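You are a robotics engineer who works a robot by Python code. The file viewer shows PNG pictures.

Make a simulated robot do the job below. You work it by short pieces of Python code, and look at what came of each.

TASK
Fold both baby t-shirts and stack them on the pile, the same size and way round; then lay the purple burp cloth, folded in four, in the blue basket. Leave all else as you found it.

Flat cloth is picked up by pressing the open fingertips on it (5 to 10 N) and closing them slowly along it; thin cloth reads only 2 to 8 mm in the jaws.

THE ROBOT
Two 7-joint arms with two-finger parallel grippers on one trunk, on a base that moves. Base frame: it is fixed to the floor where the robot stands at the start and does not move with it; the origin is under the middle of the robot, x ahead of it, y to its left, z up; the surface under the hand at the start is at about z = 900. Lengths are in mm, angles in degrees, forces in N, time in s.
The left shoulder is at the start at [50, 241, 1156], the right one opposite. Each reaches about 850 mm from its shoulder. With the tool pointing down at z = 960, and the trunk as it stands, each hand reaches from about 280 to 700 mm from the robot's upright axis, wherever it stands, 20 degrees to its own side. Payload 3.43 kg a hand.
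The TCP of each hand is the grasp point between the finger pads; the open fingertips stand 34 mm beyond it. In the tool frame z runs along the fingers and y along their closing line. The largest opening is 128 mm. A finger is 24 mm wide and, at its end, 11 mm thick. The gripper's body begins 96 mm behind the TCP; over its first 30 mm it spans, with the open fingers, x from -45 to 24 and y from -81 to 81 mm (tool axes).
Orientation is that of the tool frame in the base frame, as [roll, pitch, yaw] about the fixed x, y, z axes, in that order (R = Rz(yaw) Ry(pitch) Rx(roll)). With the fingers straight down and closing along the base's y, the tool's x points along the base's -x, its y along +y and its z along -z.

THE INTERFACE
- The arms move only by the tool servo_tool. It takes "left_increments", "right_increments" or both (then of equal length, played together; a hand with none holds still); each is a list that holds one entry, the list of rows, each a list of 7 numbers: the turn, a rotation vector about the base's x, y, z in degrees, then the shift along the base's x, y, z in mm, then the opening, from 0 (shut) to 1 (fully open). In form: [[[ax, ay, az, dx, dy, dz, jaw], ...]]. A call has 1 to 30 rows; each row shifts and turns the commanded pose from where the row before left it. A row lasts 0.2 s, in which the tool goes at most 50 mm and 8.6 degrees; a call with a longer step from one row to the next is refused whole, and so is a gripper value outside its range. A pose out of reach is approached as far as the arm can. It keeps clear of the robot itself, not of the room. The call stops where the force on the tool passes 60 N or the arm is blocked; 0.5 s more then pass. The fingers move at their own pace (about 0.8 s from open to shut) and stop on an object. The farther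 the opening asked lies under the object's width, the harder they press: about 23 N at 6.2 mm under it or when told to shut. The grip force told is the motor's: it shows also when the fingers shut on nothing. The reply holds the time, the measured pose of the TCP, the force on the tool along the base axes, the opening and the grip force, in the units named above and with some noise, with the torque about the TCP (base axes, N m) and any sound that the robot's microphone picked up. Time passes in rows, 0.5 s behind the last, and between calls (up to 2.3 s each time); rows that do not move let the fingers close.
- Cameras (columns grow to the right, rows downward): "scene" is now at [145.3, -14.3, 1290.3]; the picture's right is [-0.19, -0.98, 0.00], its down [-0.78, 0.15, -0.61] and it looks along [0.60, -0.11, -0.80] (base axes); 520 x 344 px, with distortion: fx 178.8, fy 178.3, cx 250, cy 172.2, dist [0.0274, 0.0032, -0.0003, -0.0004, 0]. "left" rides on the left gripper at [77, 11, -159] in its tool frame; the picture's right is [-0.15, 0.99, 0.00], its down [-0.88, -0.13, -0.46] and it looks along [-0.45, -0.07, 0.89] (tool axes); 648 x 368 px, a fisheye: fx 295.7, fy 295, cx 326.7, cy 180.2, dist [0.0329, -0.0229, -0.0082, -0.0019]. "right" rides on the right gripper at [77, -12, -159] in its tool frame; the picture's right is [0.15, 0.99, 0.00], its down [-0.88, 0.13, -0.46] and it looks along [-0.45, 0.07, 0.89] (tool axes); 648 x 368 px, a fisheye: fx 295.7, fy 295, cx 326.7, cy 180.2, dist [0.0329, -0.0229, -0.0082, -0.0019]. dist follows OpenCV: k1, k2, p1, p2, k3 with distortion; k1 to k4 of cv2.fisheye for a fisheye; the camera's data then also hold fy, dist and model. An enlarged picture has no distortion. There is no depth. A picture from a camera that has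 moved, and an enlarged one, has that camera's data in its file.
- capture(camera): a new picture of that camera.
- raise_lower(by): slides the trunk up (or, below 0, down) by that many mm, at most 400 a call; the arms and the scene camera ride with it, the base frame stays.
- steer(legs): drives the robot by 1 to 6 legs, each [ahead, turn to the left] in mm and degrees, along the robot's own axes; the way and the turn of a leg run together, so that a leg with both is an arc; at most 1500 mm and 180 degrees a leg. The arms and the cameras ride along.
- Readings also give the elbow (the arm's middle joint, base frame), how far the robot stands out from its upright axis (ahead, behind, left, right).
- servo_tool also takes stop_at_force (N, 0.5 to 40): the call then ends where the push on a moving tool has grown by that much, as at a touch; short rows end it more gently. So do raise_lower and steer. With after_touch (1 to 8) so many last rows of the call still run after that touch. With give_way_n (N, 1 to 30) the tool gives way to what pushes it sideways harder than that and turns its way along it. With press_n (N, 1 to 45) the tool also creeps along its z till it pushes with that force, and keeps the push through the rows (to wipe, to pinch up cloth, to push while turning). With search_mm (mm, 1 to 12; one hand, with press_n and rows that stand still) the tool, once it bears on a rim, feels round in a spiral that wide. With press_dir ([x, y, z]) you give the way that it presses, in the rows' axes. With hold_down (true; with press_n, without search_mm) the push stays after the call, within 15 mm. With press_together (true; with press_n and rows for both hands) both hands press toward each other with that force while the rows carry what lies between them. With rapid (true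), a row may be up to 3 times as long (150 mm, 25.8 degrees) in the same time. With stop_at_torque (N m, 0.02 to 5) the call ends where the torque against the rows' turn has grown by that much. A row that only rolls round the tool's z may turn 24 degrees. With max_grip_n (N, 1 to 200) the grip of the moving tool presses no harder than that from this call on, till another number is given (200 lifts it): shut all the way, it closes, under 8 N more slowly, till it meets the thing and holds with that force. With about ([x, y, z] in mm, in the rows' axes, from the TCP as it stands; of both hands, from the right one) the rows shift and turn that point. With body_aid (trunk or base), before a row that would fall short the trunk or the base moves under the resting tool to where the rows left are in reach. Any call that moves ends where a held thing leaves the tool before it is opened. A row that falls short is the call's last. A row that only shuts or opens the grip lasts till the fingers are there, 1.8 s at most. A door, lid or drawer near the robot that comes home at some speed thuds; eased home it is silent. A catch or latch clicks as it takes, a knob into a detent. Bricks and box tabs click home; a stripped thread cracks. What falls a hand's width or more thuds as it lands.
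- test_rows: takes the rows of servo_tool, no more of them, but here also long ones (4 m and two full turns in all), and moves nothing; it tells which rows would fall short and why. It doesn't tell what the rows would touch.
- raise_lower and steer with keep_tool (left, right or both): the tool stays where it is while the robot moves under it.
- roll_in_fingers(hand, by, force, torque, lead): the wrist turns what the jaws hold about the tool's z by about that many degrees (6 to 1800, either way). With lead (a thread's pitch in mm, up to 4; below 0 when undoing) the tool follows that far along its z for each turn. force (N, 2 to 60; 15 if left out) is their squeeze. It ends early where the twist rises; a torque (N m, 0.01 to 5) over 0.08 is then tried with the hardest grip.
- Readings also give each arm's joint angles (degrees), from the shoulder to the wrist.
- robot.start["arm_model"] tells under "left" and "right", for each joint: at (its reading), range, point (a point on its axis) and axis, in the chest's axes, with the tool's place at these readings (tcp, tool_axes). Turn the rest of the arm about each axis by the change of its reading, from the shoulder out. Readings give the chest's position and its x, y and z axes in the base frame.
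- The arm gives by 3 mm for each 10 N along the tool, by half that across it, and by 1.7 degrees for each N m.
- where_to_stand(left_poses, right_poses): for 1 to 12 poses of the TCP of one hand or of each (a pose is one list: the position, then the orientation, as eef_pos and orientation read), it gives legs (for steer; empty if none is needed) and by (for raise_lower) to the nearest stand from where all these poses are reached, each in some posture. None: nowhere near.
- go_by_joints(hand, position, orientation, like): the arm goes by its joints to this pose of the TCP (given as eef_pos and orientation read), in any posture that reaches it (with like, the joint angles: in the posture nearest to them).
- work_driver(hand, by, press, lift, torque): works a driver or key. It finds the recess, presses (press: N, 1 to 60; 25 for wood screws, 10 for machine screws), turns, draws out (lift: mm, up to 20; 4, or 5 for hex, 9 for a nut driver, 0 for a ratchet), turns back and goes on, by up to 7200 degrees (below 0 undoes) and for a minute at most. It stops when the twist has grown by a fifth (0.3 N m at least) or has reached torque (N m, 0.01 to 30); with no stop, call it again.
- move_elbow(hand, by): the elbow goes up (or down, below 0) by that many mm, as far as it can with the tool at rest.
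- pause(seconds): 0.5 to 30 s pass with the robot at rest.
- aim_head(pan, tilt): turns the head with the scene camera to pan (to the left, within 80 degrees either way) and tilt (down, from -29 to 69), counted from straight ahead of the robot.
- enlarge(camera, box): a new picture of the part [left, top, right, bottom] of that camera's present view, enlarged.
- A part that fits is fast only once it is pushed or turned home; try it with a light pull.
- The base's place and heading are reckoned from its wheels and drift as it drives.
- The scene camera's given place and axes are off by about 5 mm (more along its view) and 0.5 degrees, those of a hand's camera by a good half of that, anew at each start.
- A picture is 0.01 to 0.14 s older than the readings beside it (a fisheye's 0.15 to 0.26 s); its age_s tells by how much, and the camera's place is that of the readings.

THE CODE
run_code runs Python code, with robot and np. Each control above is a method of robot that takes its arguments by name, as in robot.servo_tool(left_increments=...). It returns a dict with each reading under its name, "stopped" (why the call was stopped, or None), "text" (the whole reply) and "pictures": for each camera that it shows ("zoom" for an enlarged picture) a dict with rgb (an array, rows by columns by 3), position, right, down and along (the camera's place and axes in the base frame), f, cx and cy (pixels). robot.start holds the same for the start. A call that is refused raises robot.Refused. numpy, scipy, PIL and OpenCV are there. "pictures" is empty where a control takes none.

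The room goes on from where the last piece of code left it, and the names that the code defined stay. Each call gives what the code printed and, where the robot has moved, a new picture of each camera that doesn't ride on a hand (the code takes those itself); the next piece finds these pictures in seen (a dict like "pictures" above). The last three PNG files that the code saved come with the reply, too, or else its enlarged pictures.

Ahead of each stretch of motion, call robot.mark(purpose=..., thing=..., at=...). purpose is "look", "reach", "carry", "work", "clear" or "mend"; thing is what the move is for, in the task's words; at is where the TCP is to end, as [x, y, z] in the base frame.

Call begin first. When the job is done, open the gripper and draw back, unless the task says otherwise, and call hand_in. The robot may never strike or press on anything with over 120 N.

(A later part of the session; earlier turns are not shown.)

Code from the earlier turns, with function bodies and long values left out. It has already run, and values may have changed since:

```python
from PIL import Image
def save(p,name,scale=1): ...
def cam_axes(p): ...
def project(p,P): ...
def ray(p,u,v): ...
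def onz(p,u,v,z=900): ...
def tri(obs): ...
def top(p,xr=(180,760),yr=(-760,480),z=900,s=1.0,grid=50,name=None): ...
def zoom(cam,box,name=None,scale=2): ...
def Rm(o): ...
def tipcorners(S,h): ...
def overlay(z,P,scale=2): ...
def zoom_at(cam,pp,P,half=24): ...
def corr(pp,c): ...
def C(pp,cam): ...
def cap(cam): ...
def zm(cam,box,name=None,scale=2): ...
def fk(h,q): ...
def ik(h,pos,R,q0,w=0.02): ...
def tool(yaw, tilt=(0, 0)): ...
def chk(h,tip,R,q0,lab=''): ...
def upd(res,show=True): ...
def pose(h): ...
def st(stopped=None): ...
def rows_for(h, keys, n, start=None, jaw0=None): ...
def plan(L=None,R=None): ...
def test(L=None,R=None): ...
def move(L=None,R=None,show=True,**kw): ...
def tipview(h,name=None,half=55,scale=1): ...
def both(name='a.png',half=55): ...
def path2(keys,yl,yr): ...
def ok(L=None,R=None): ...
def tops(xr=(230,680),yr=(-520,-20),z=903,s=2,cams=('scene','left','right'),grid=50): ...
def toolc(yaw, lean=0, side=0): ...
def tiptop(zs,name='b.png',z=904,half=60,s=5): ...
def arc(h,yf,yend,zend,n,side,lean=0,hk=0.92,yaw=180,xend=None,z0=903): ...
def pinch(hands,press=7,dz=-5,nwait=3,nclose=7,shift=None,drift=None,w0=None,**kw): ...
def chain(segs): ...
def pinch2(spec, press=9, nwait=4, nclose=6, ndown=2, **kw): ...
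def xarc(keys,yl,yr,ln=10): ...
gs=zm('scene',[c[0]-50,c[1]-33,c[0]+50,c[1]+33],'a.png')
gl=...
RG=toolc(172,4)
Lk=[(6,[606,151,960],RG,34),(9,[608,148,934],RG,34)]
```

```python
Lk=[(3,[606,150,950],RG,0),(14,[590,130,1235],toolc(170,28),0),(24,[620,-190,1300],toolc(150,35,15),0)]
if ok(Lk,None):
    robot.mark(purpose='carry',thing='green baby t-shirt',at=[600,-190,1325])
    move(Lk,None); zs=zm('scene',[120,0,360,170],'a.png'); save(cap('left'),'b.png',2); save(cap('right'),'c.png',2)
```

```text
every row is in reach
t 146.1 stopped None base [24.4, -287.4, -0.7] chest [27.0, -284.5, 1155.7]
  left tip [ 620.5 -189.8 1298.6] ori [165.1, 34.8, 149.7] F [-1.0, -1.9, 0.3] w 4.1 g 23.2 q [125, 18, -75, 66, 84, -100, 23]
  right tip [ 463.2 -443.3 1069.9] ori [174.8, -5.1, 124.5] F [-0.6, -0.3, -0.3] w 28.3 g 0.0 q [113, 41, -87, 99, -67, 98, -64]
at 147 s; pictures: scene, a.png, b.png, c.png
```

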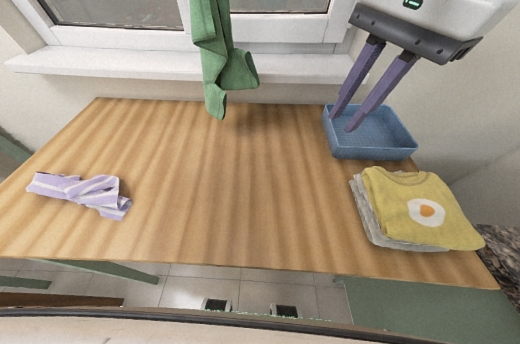

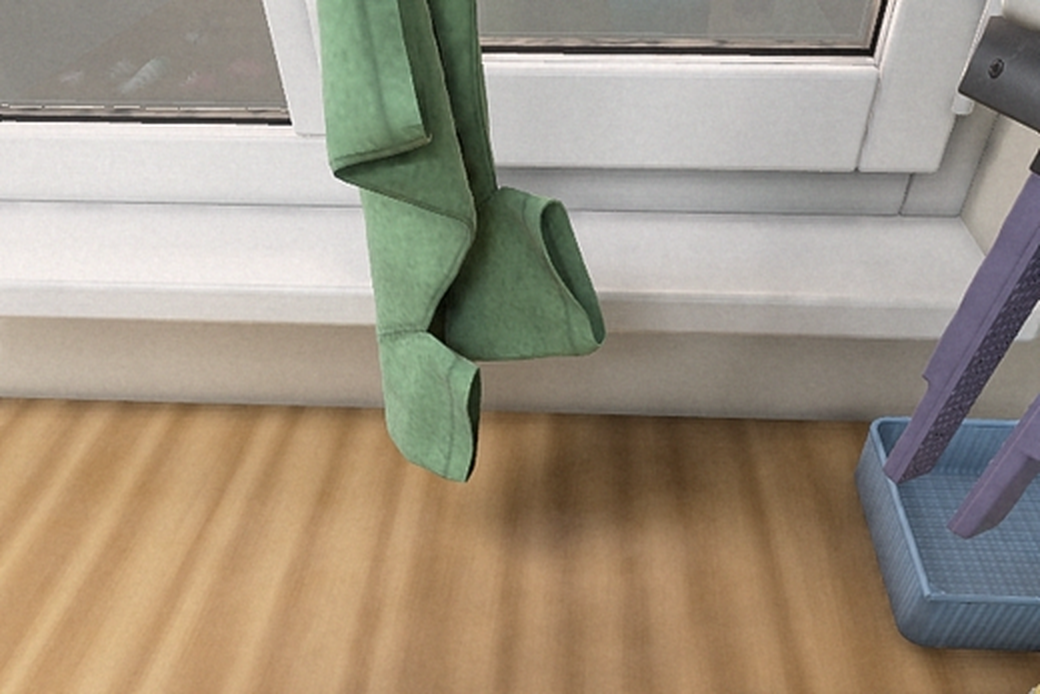

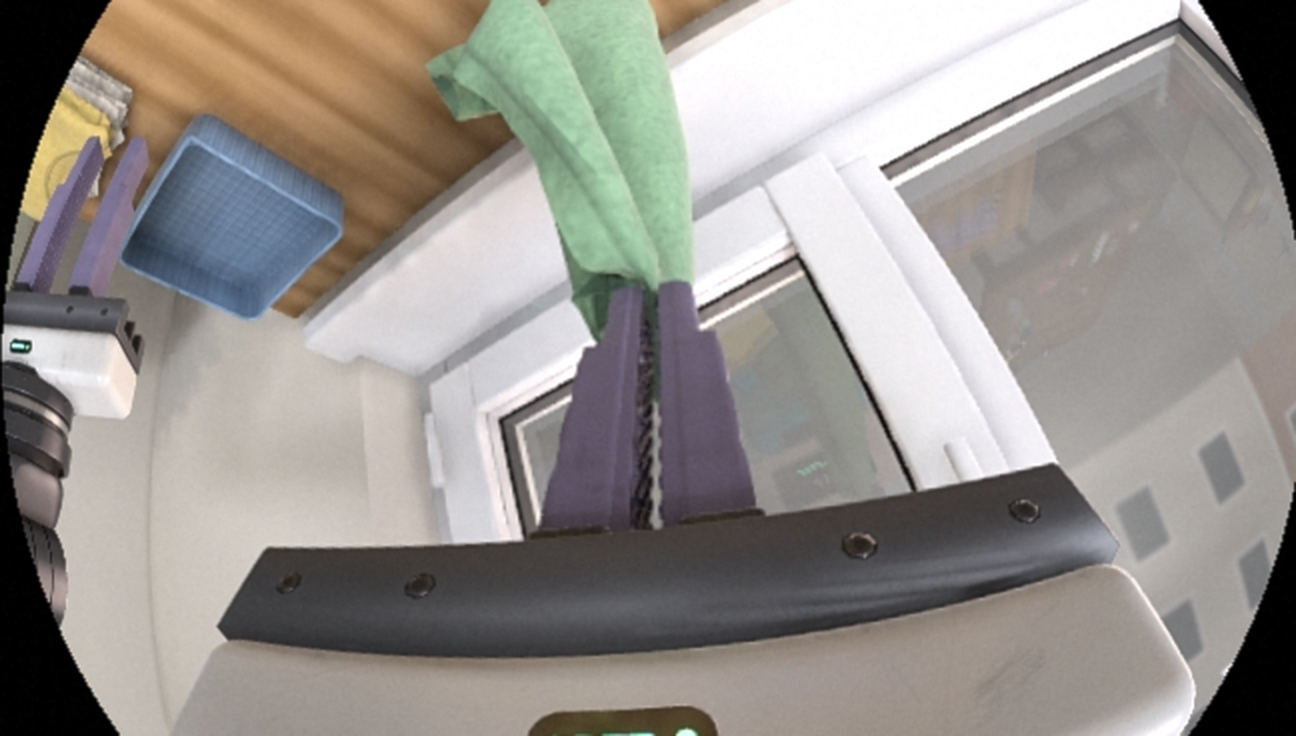

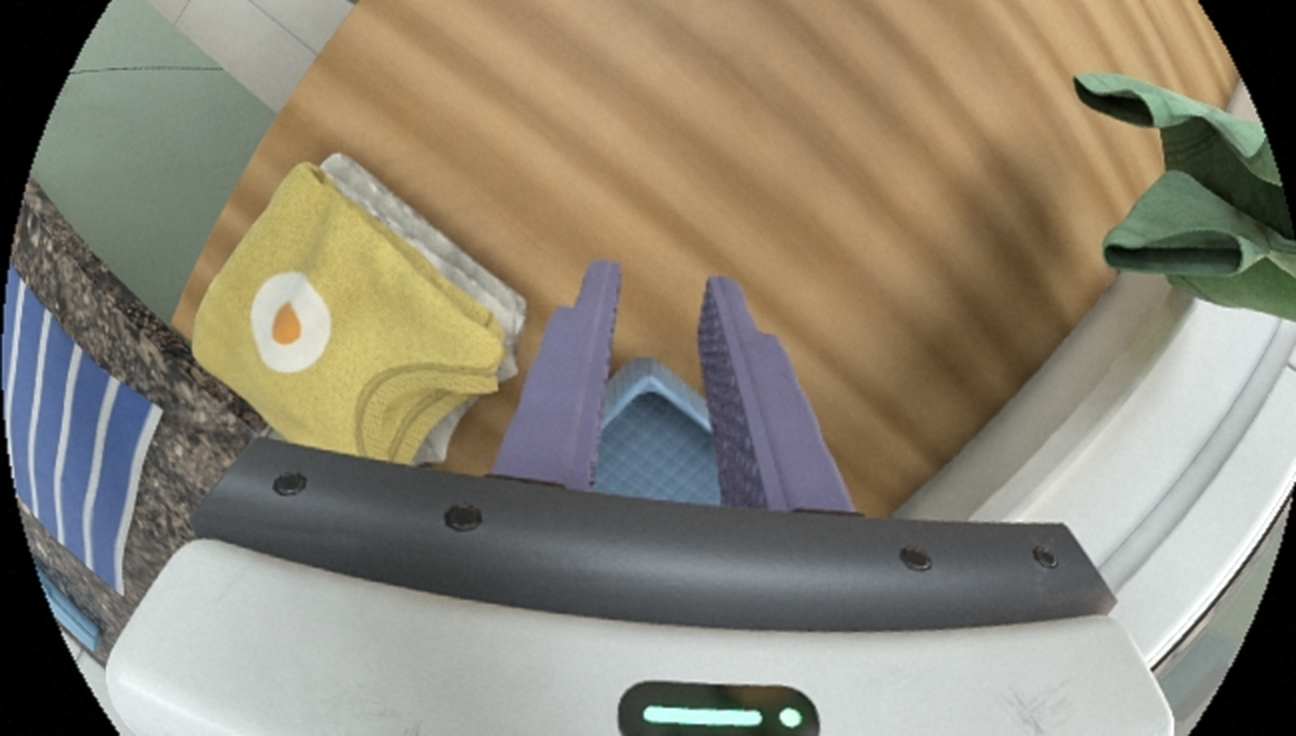

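```python
g1=zm('scene',[175,0,275,125],'a.png',2.5); g2=zm('right',[520,10,648,190],'b.png',1.7); g3=zm('left',[200,0,380,170],'c.png',1.7)
```

```text
at 151 s; pictures: a.png, b.png, c.png
```

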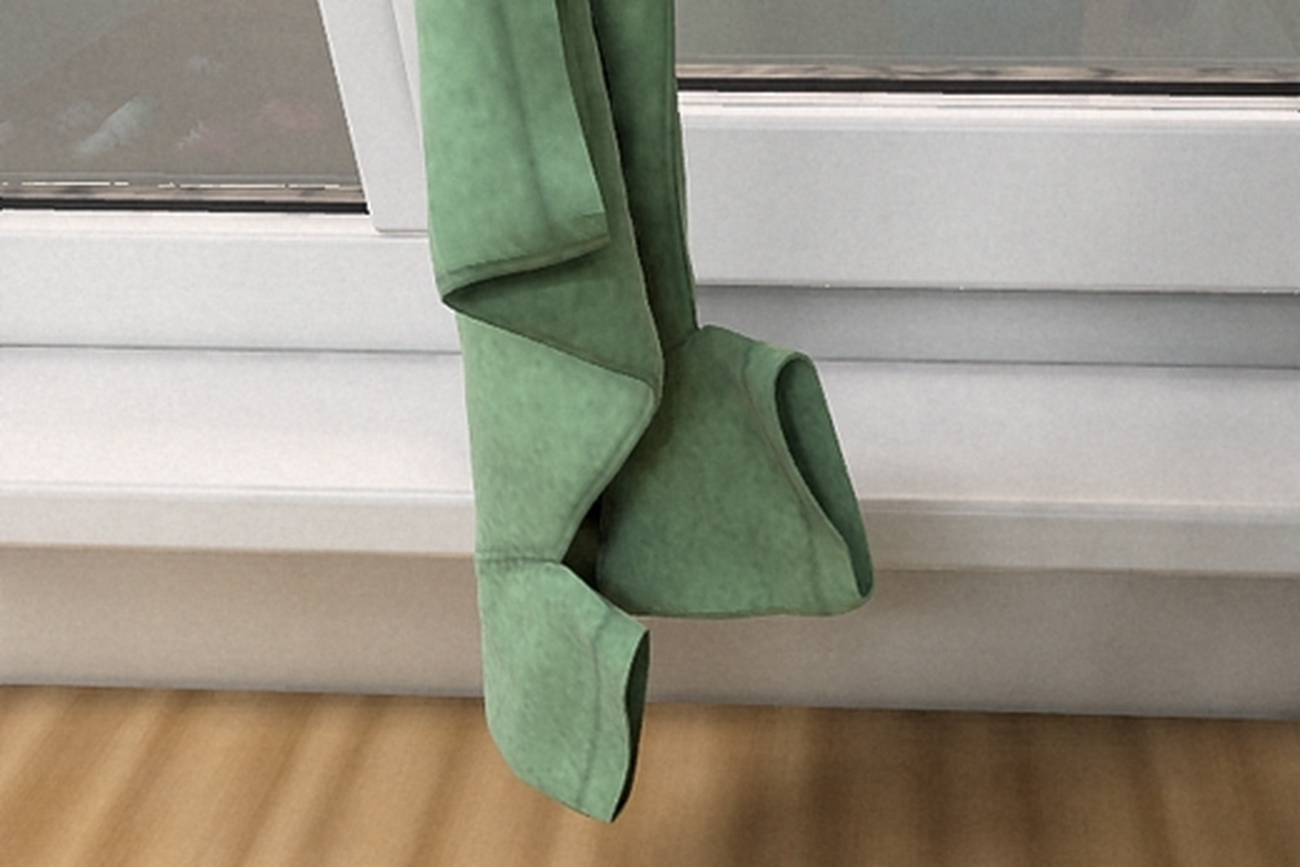

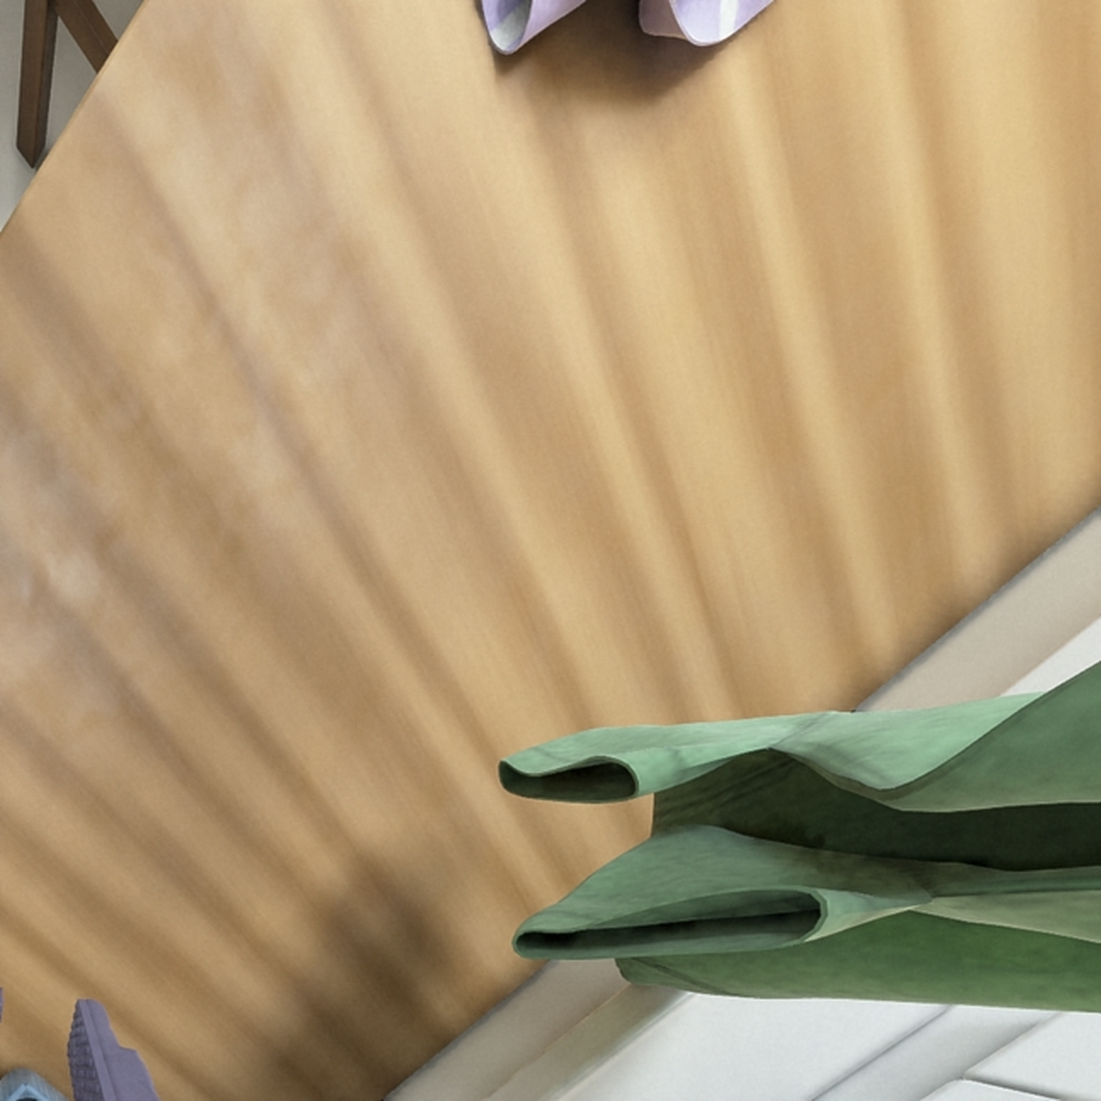

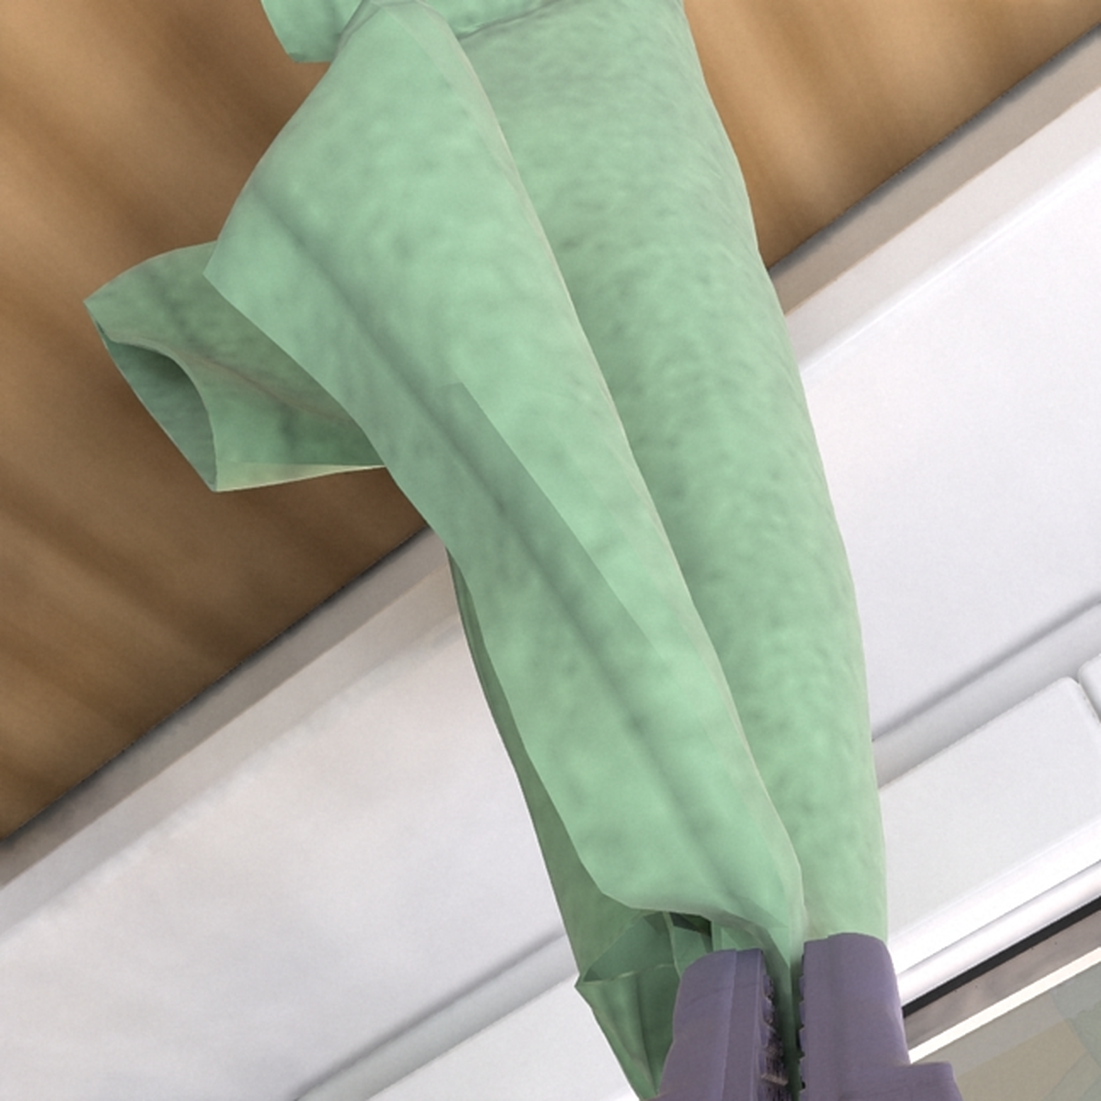

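```python
g4=zm('right',[560,45,640,155]); im=np.asarray(g4['rgb']).astype(float)/255; Image.fromarray((im**0.55*255).astype(np.uint8)).resize((1296,1296),Image.LANCZOS).save('a.png')
g5=zm('right',[590,0,648,120],'b.png',1.5)
print('hem corner',tri([(g1,608/2.5,245/2.5),(g3,205/1.7,272/1.7)]))
print('far cuff top',tri([(g1,868/2.5,603/2.5),(g2,515/1.7,942/1.7),(g3,85/1.7,303/1.7)]))
print('far cuff under',tri([(g1,803/2.5,354/2.5),(g2,820/1.7,915/1.7),(g3,217/1.7,490/1.7)]))
print('near cuff top',tri([(g1,612/2.5,822/2.5),(g2,499/1.7,768/1.7)]),'under',tri([(g1,648/2.5,630/2.5),(g2,636/1.7,780/1.7)]))
print('near armpit',tri([(g1,560/2.5,562/2.5),(g2,775/1.7,750/1.7)]))
```

```text
hem corner (array([ 556.92, -214.86, 1175.67]), [1.3810366956329239, 1.3810366956329887])
far cuff top (array([ 599.64, -279.79, 1063.27]), [0.6997630652669649, 2.2156204511865405, 1.7037425989066293])
far cuff under (array([ 602.68, -258.05, 1136.29]), [1.234195981038104, 2.731656705826547, 2.7060950147867358])
near cuff top (array([ 587.47, -184.42,  978.41]), [1.840870124071632, 1.840870124071559]) under (array([ 586.97, -206.92, 1057.08]), [1.1704562345884595, 1.1704562345885865])
near armpit (array([ 609.2 , -174.67, 1069.22]), [0.19090491402976634, 0.19090491402948795])
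at 151 s; pictures: a.png, b.png
```

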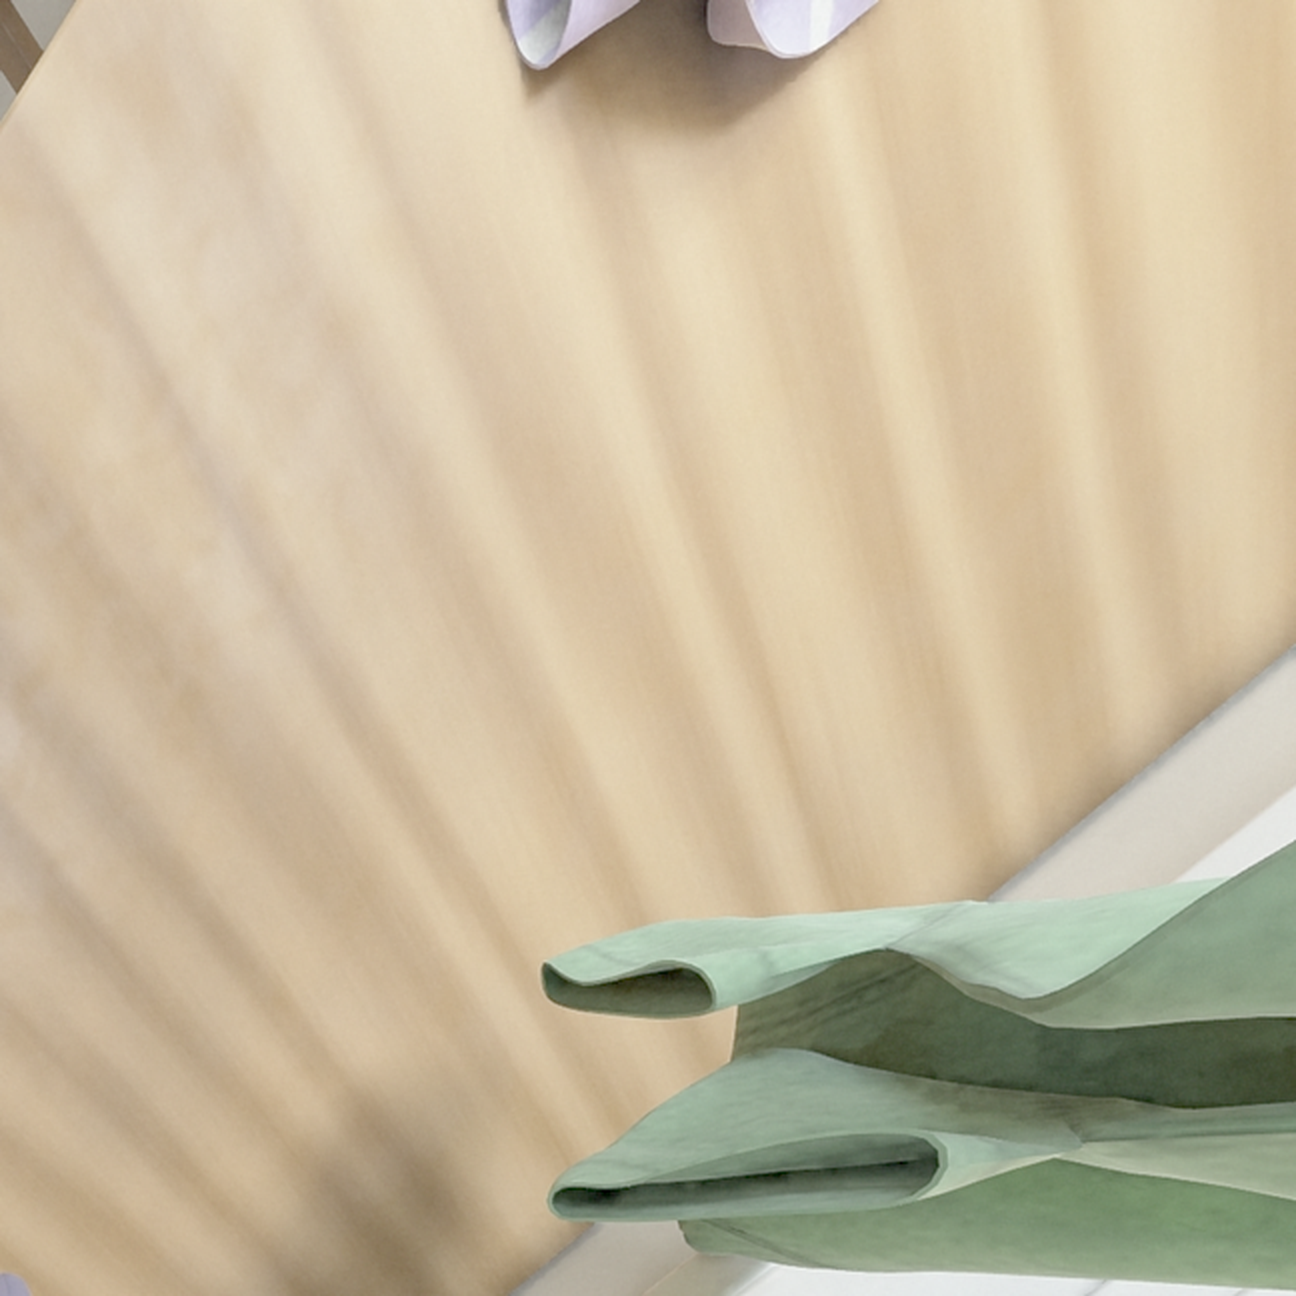

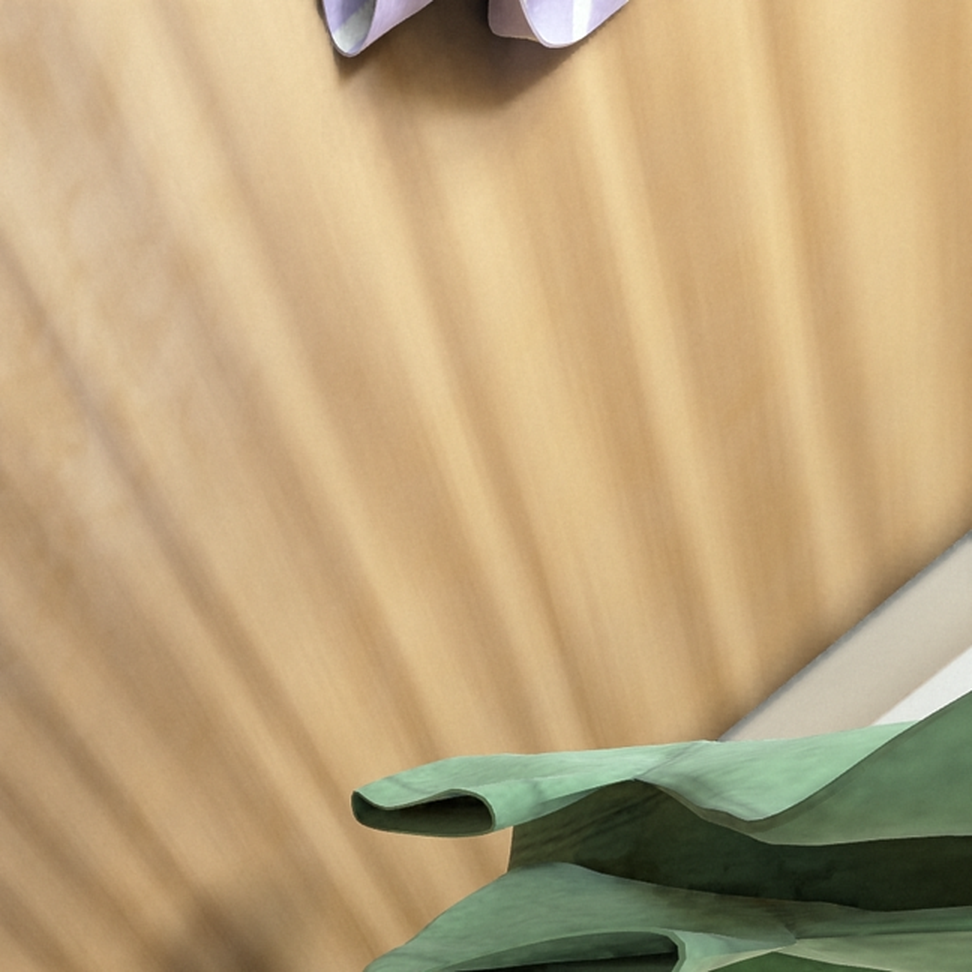

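```python
print('fold',tri([(g1,443/2.5,295/2.5),(g3,380/1.7,2/1.7)]))
RH=toolc(90,-78)
Rk=[(16,[556,-275,1200],RH,40)]
if ok(None,Rk):
    robot.mark(purpose='reach',thing='green baby t-shirt',at=[556,-228,1196])
    move(None,Rk); Rc=cap('right'); c=project(Rc,[557,-215,1176]); print(c); save(Rc,'a.png',2)
    g2=zm('right',[c[0]-70,c[1]-70,c[0]+70,c[1]+70],'b.png',1.5); g1=zm('scene',[175,0,275,125],'c.png',2)
```

```text
fold (array([ 550.13, -172.83, 1166.5 ]), [1.4789942471755078, 1.47899424717573])
every row is in reach
t 154.6 stopped None base [24.4, -287.4, -0.7] chest [27.0, -284.5, 1155.7]
  left tip [ 620.5 -190.1 1298.6] ori [165.2, 34.8, 149.7] F [-2.1, -1.4, 1.3] w 4.1 g 22.9 q [125, 18, -75, 65, 84, -100, 23]
  right tip [ 556.1 -275.4 1200.8] ori [179.8, -78.0, 90.2] F [-1.6, -3.9, -1.4] w 40.5 g 0.1 q [89, 38, -69, 80, -33, 59, -58]
[328.9 135.8]
at 155 s; pictures: scene, a.png, b.png, c.png
```

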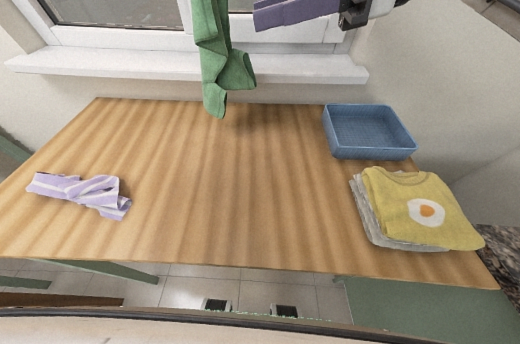

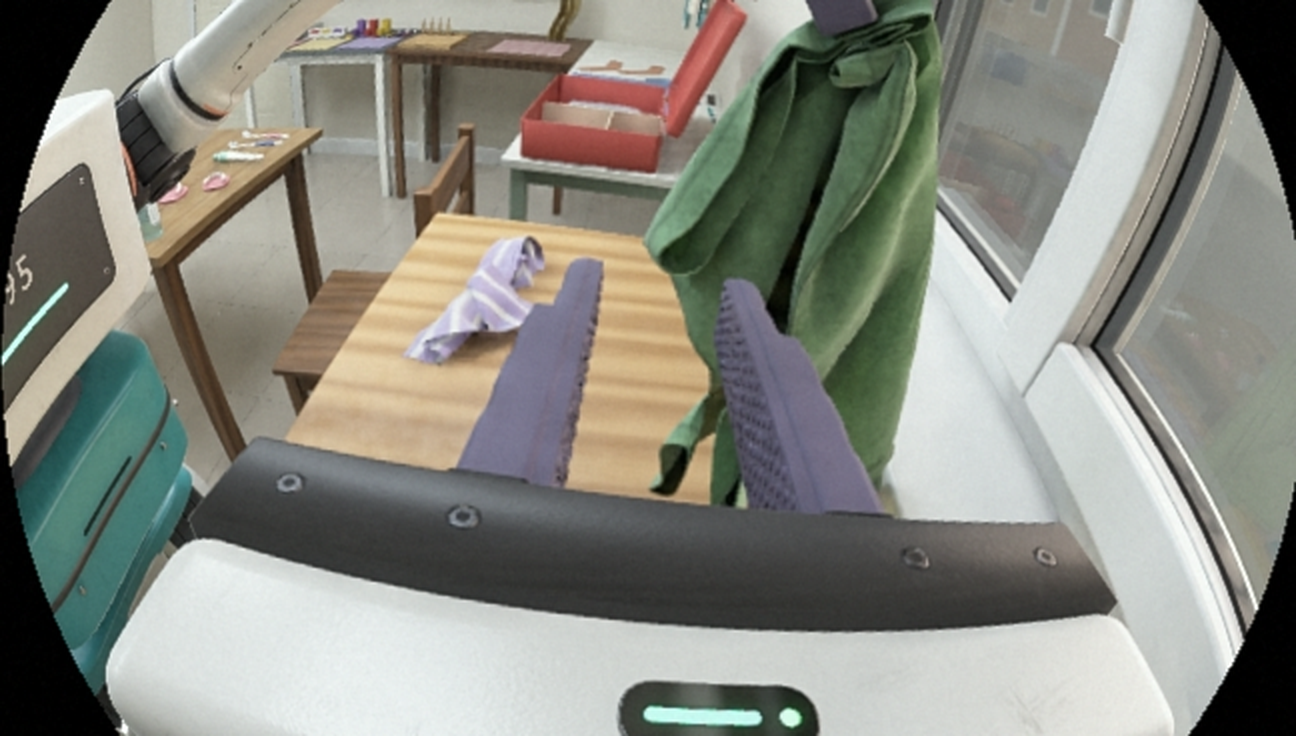

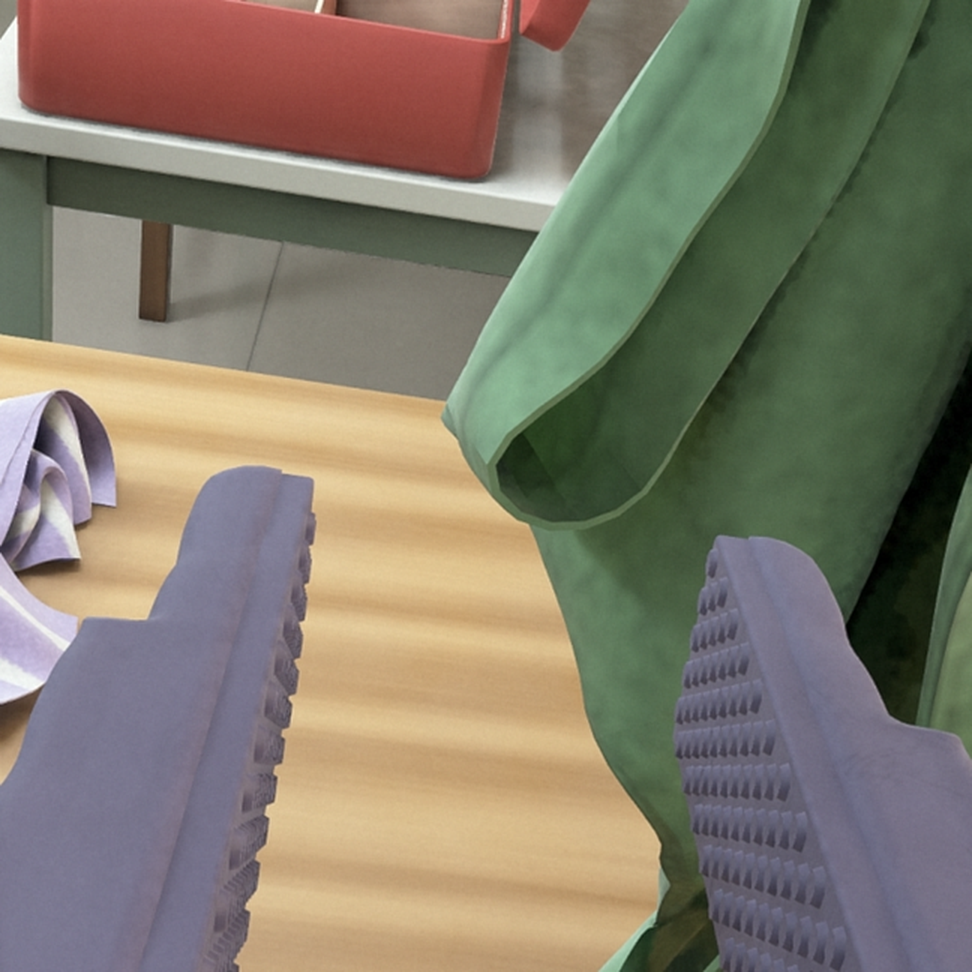

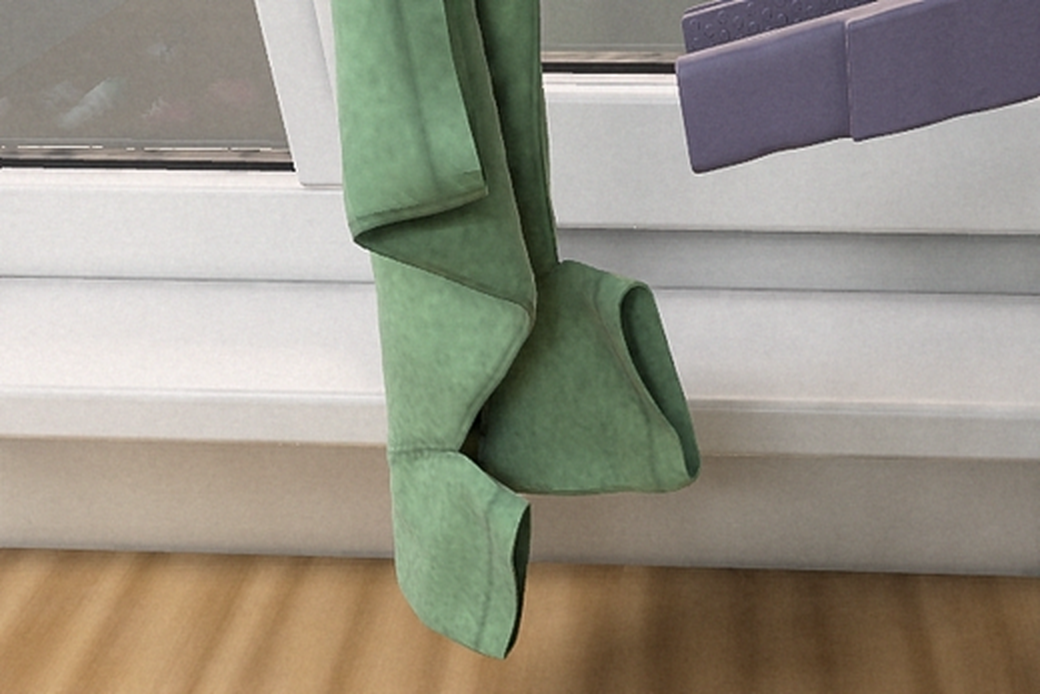

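```python
Rk=[(4,[566,-232,1190],RH,44),(8,[566,-195,1182],RH,44)]
if ok(None,Rk):
    move(None,Rk,show=False); tipview('right','a.png',half=70,scale=1.2)
    move(None,[(3,None,None,14),(4,None,None,0),(6,None,None,0)]); tipview('right','b.png',half=70,scale=1.2); zm('scene',[175,0,275,125],'c.png',2)
```

```text
every row is in reach
t 165.4 stopped None base [24.4, -287.4, -0.7] chest [27.0, -284.5, 1155.7]
  left tip [ 620.5 -190.1 1298.5] ori [165.2, 34.8, 149.7] F [-1.5, -0.9, 0.9] w 4.1 g 23.1 q [125, 18, -75, 65, 84, -100, 23]
  right tip [ 565.6 -194.3 1181.2] ori [179.8, -78.0, 90.3] F [-0.7, -3.9, -1.2] w 1.6 g 23.3 q [88, 27, -71, 76, -38, 51, -57]
at 165 s; pictures: scene, a.png, b.png, c.png
```

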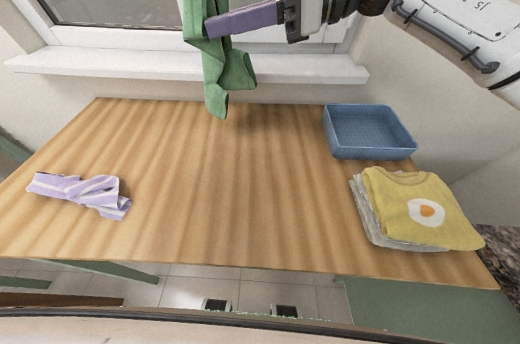

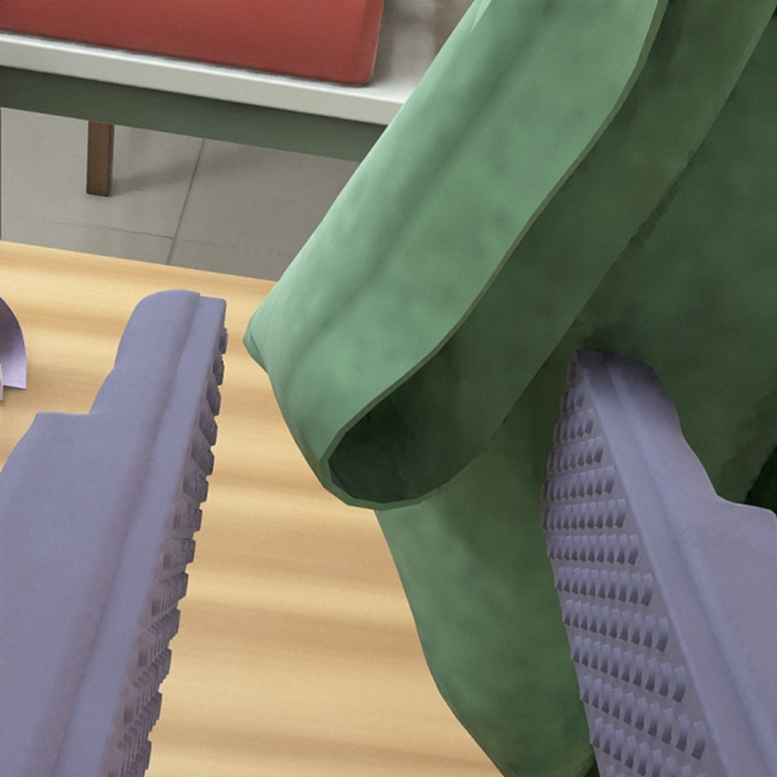

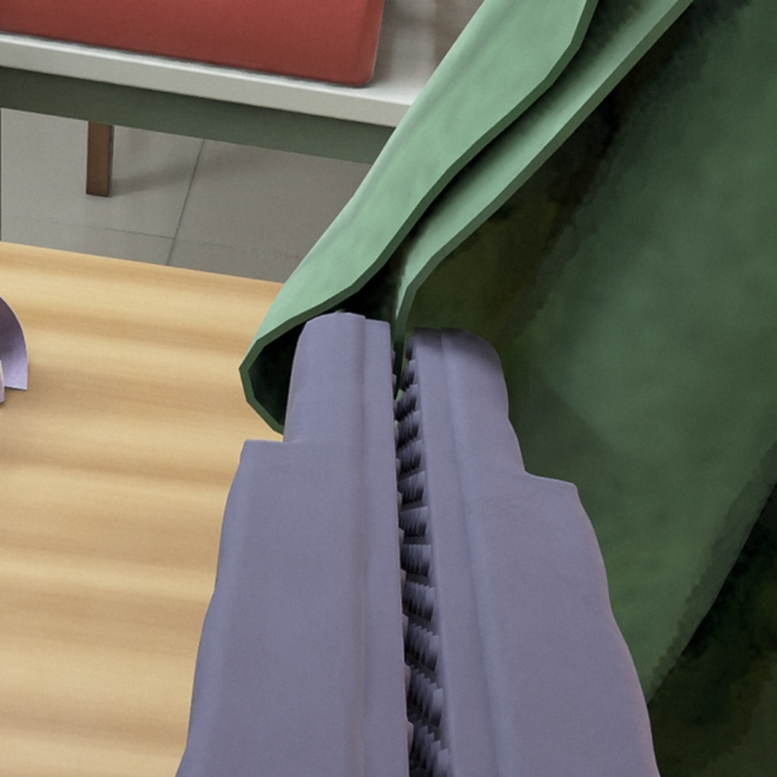

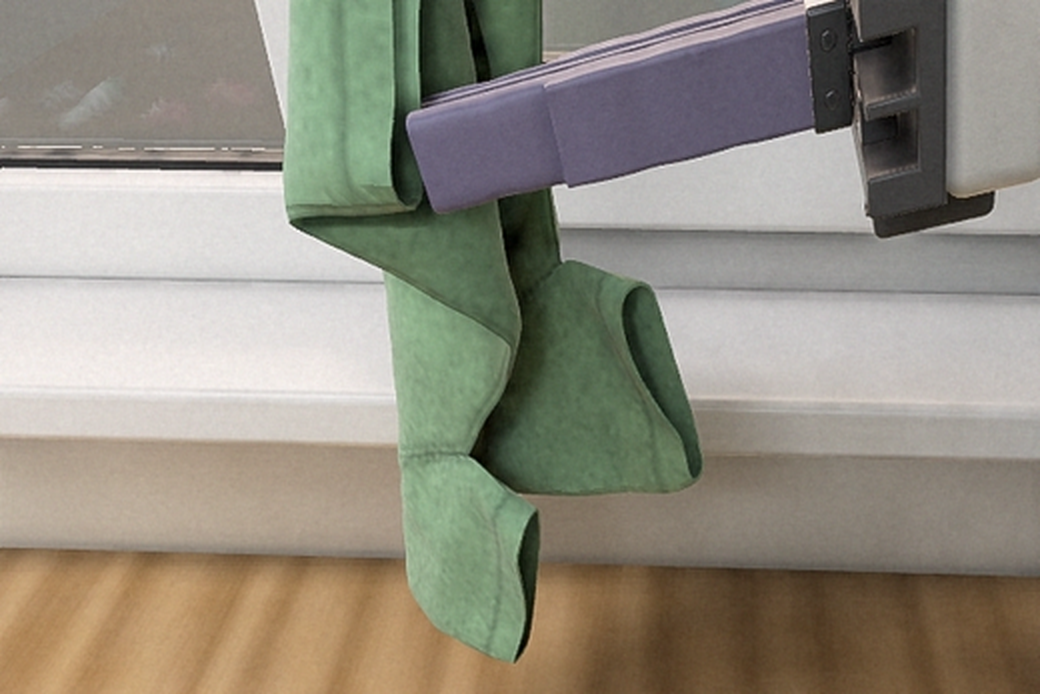

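```python
Rk=[(7,[565,-265,1215],toolc(90,-65),0)]
if ok(None,Rk):
    robot.mark(purpose='work',thing='green baby t-shirt',at=[600,-330,1320])
    move(None,Rk); tipview('right','b.png',half=110,scale=1.4); zm('scene',[150,0,330,125],'c.png',2)
```

```text
every row is in reach
t 167.3 stopped None base [24.4, -287.4, -0.7] chest [27.0, -284.5, 1157.1]
  left tip [ 620.5 -190.2 1298.5] ori [165.2, 34.8, 149.7] F [-1.4, -2.8, 1.3] w 4.1 g 23.3 q [125, 18, -75, 66, 84, -100, 23]
  right tip [ 565.1 -265.4 1215.3] ori [-180.0, -64.9, 89.8] F [-1.1, -0.6, -2.3] w 1.6 g 22.9 q [101, 31, -75, 71, -39, 67, -50]
at 168 s; pictures: scene, b.png, c.png
```

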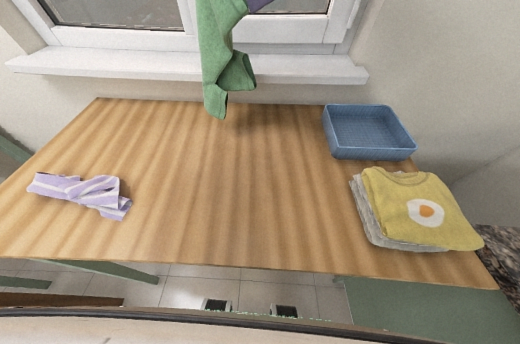

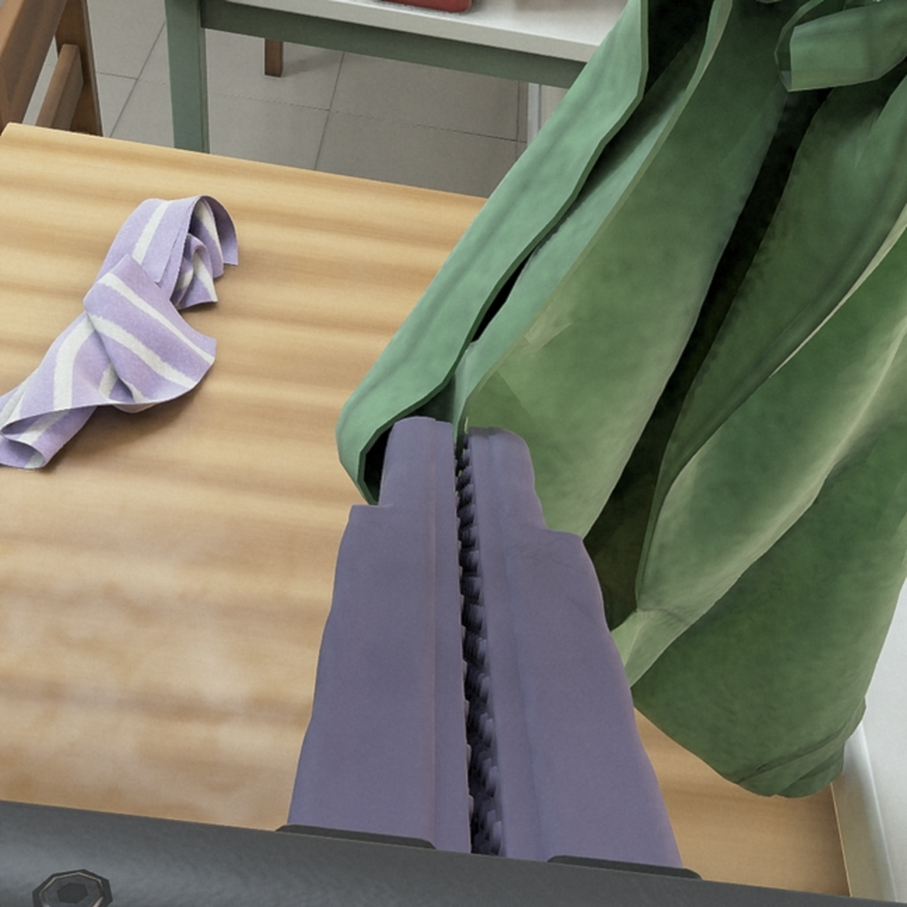

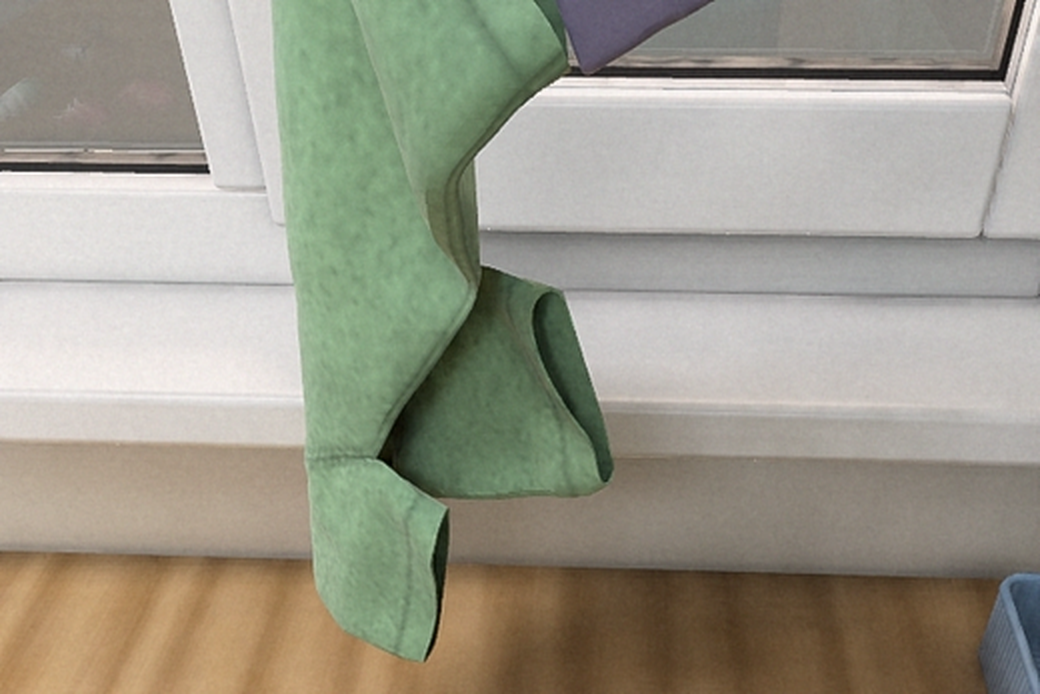

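```python
Rk=[(9,[585,-312,1295],toolc(90,-45,15),0)]
Lk=[(9,[615,-185,1296],toolc(175,38,-8),0)]
if ok(Lk,Rk):
    move(Lk,Rk); save(cap('right'),'a.png',2); save(cap('left'),'b.png',2); zm('scene',[150,0,330,125],'c.png',2)
```

```text
every row is in reach
t 170.1 stopped None base [24.4, -287.5, -0.7] chest [26.9, -284.6, 1156.0]
  left tip [ 615.2 -184.9 1296.6] ori [-172.2, 37.9, 175.0] F [0.0, -3.6, 2.8] w 4.1 g 23.6 q [123, 24, -72, 71, 88, -96, 43]
  right tip [ 585.4 -312.1 1294.6] ori [165.3, -45.0, 89.6] F [-1.5, -0.4, -3.1] w 1.6 g 22.7 q [122, 25, -82, 60, -52, 80, -38]
at 171 s; pictures: scene, a.png, b.png, c.png
```

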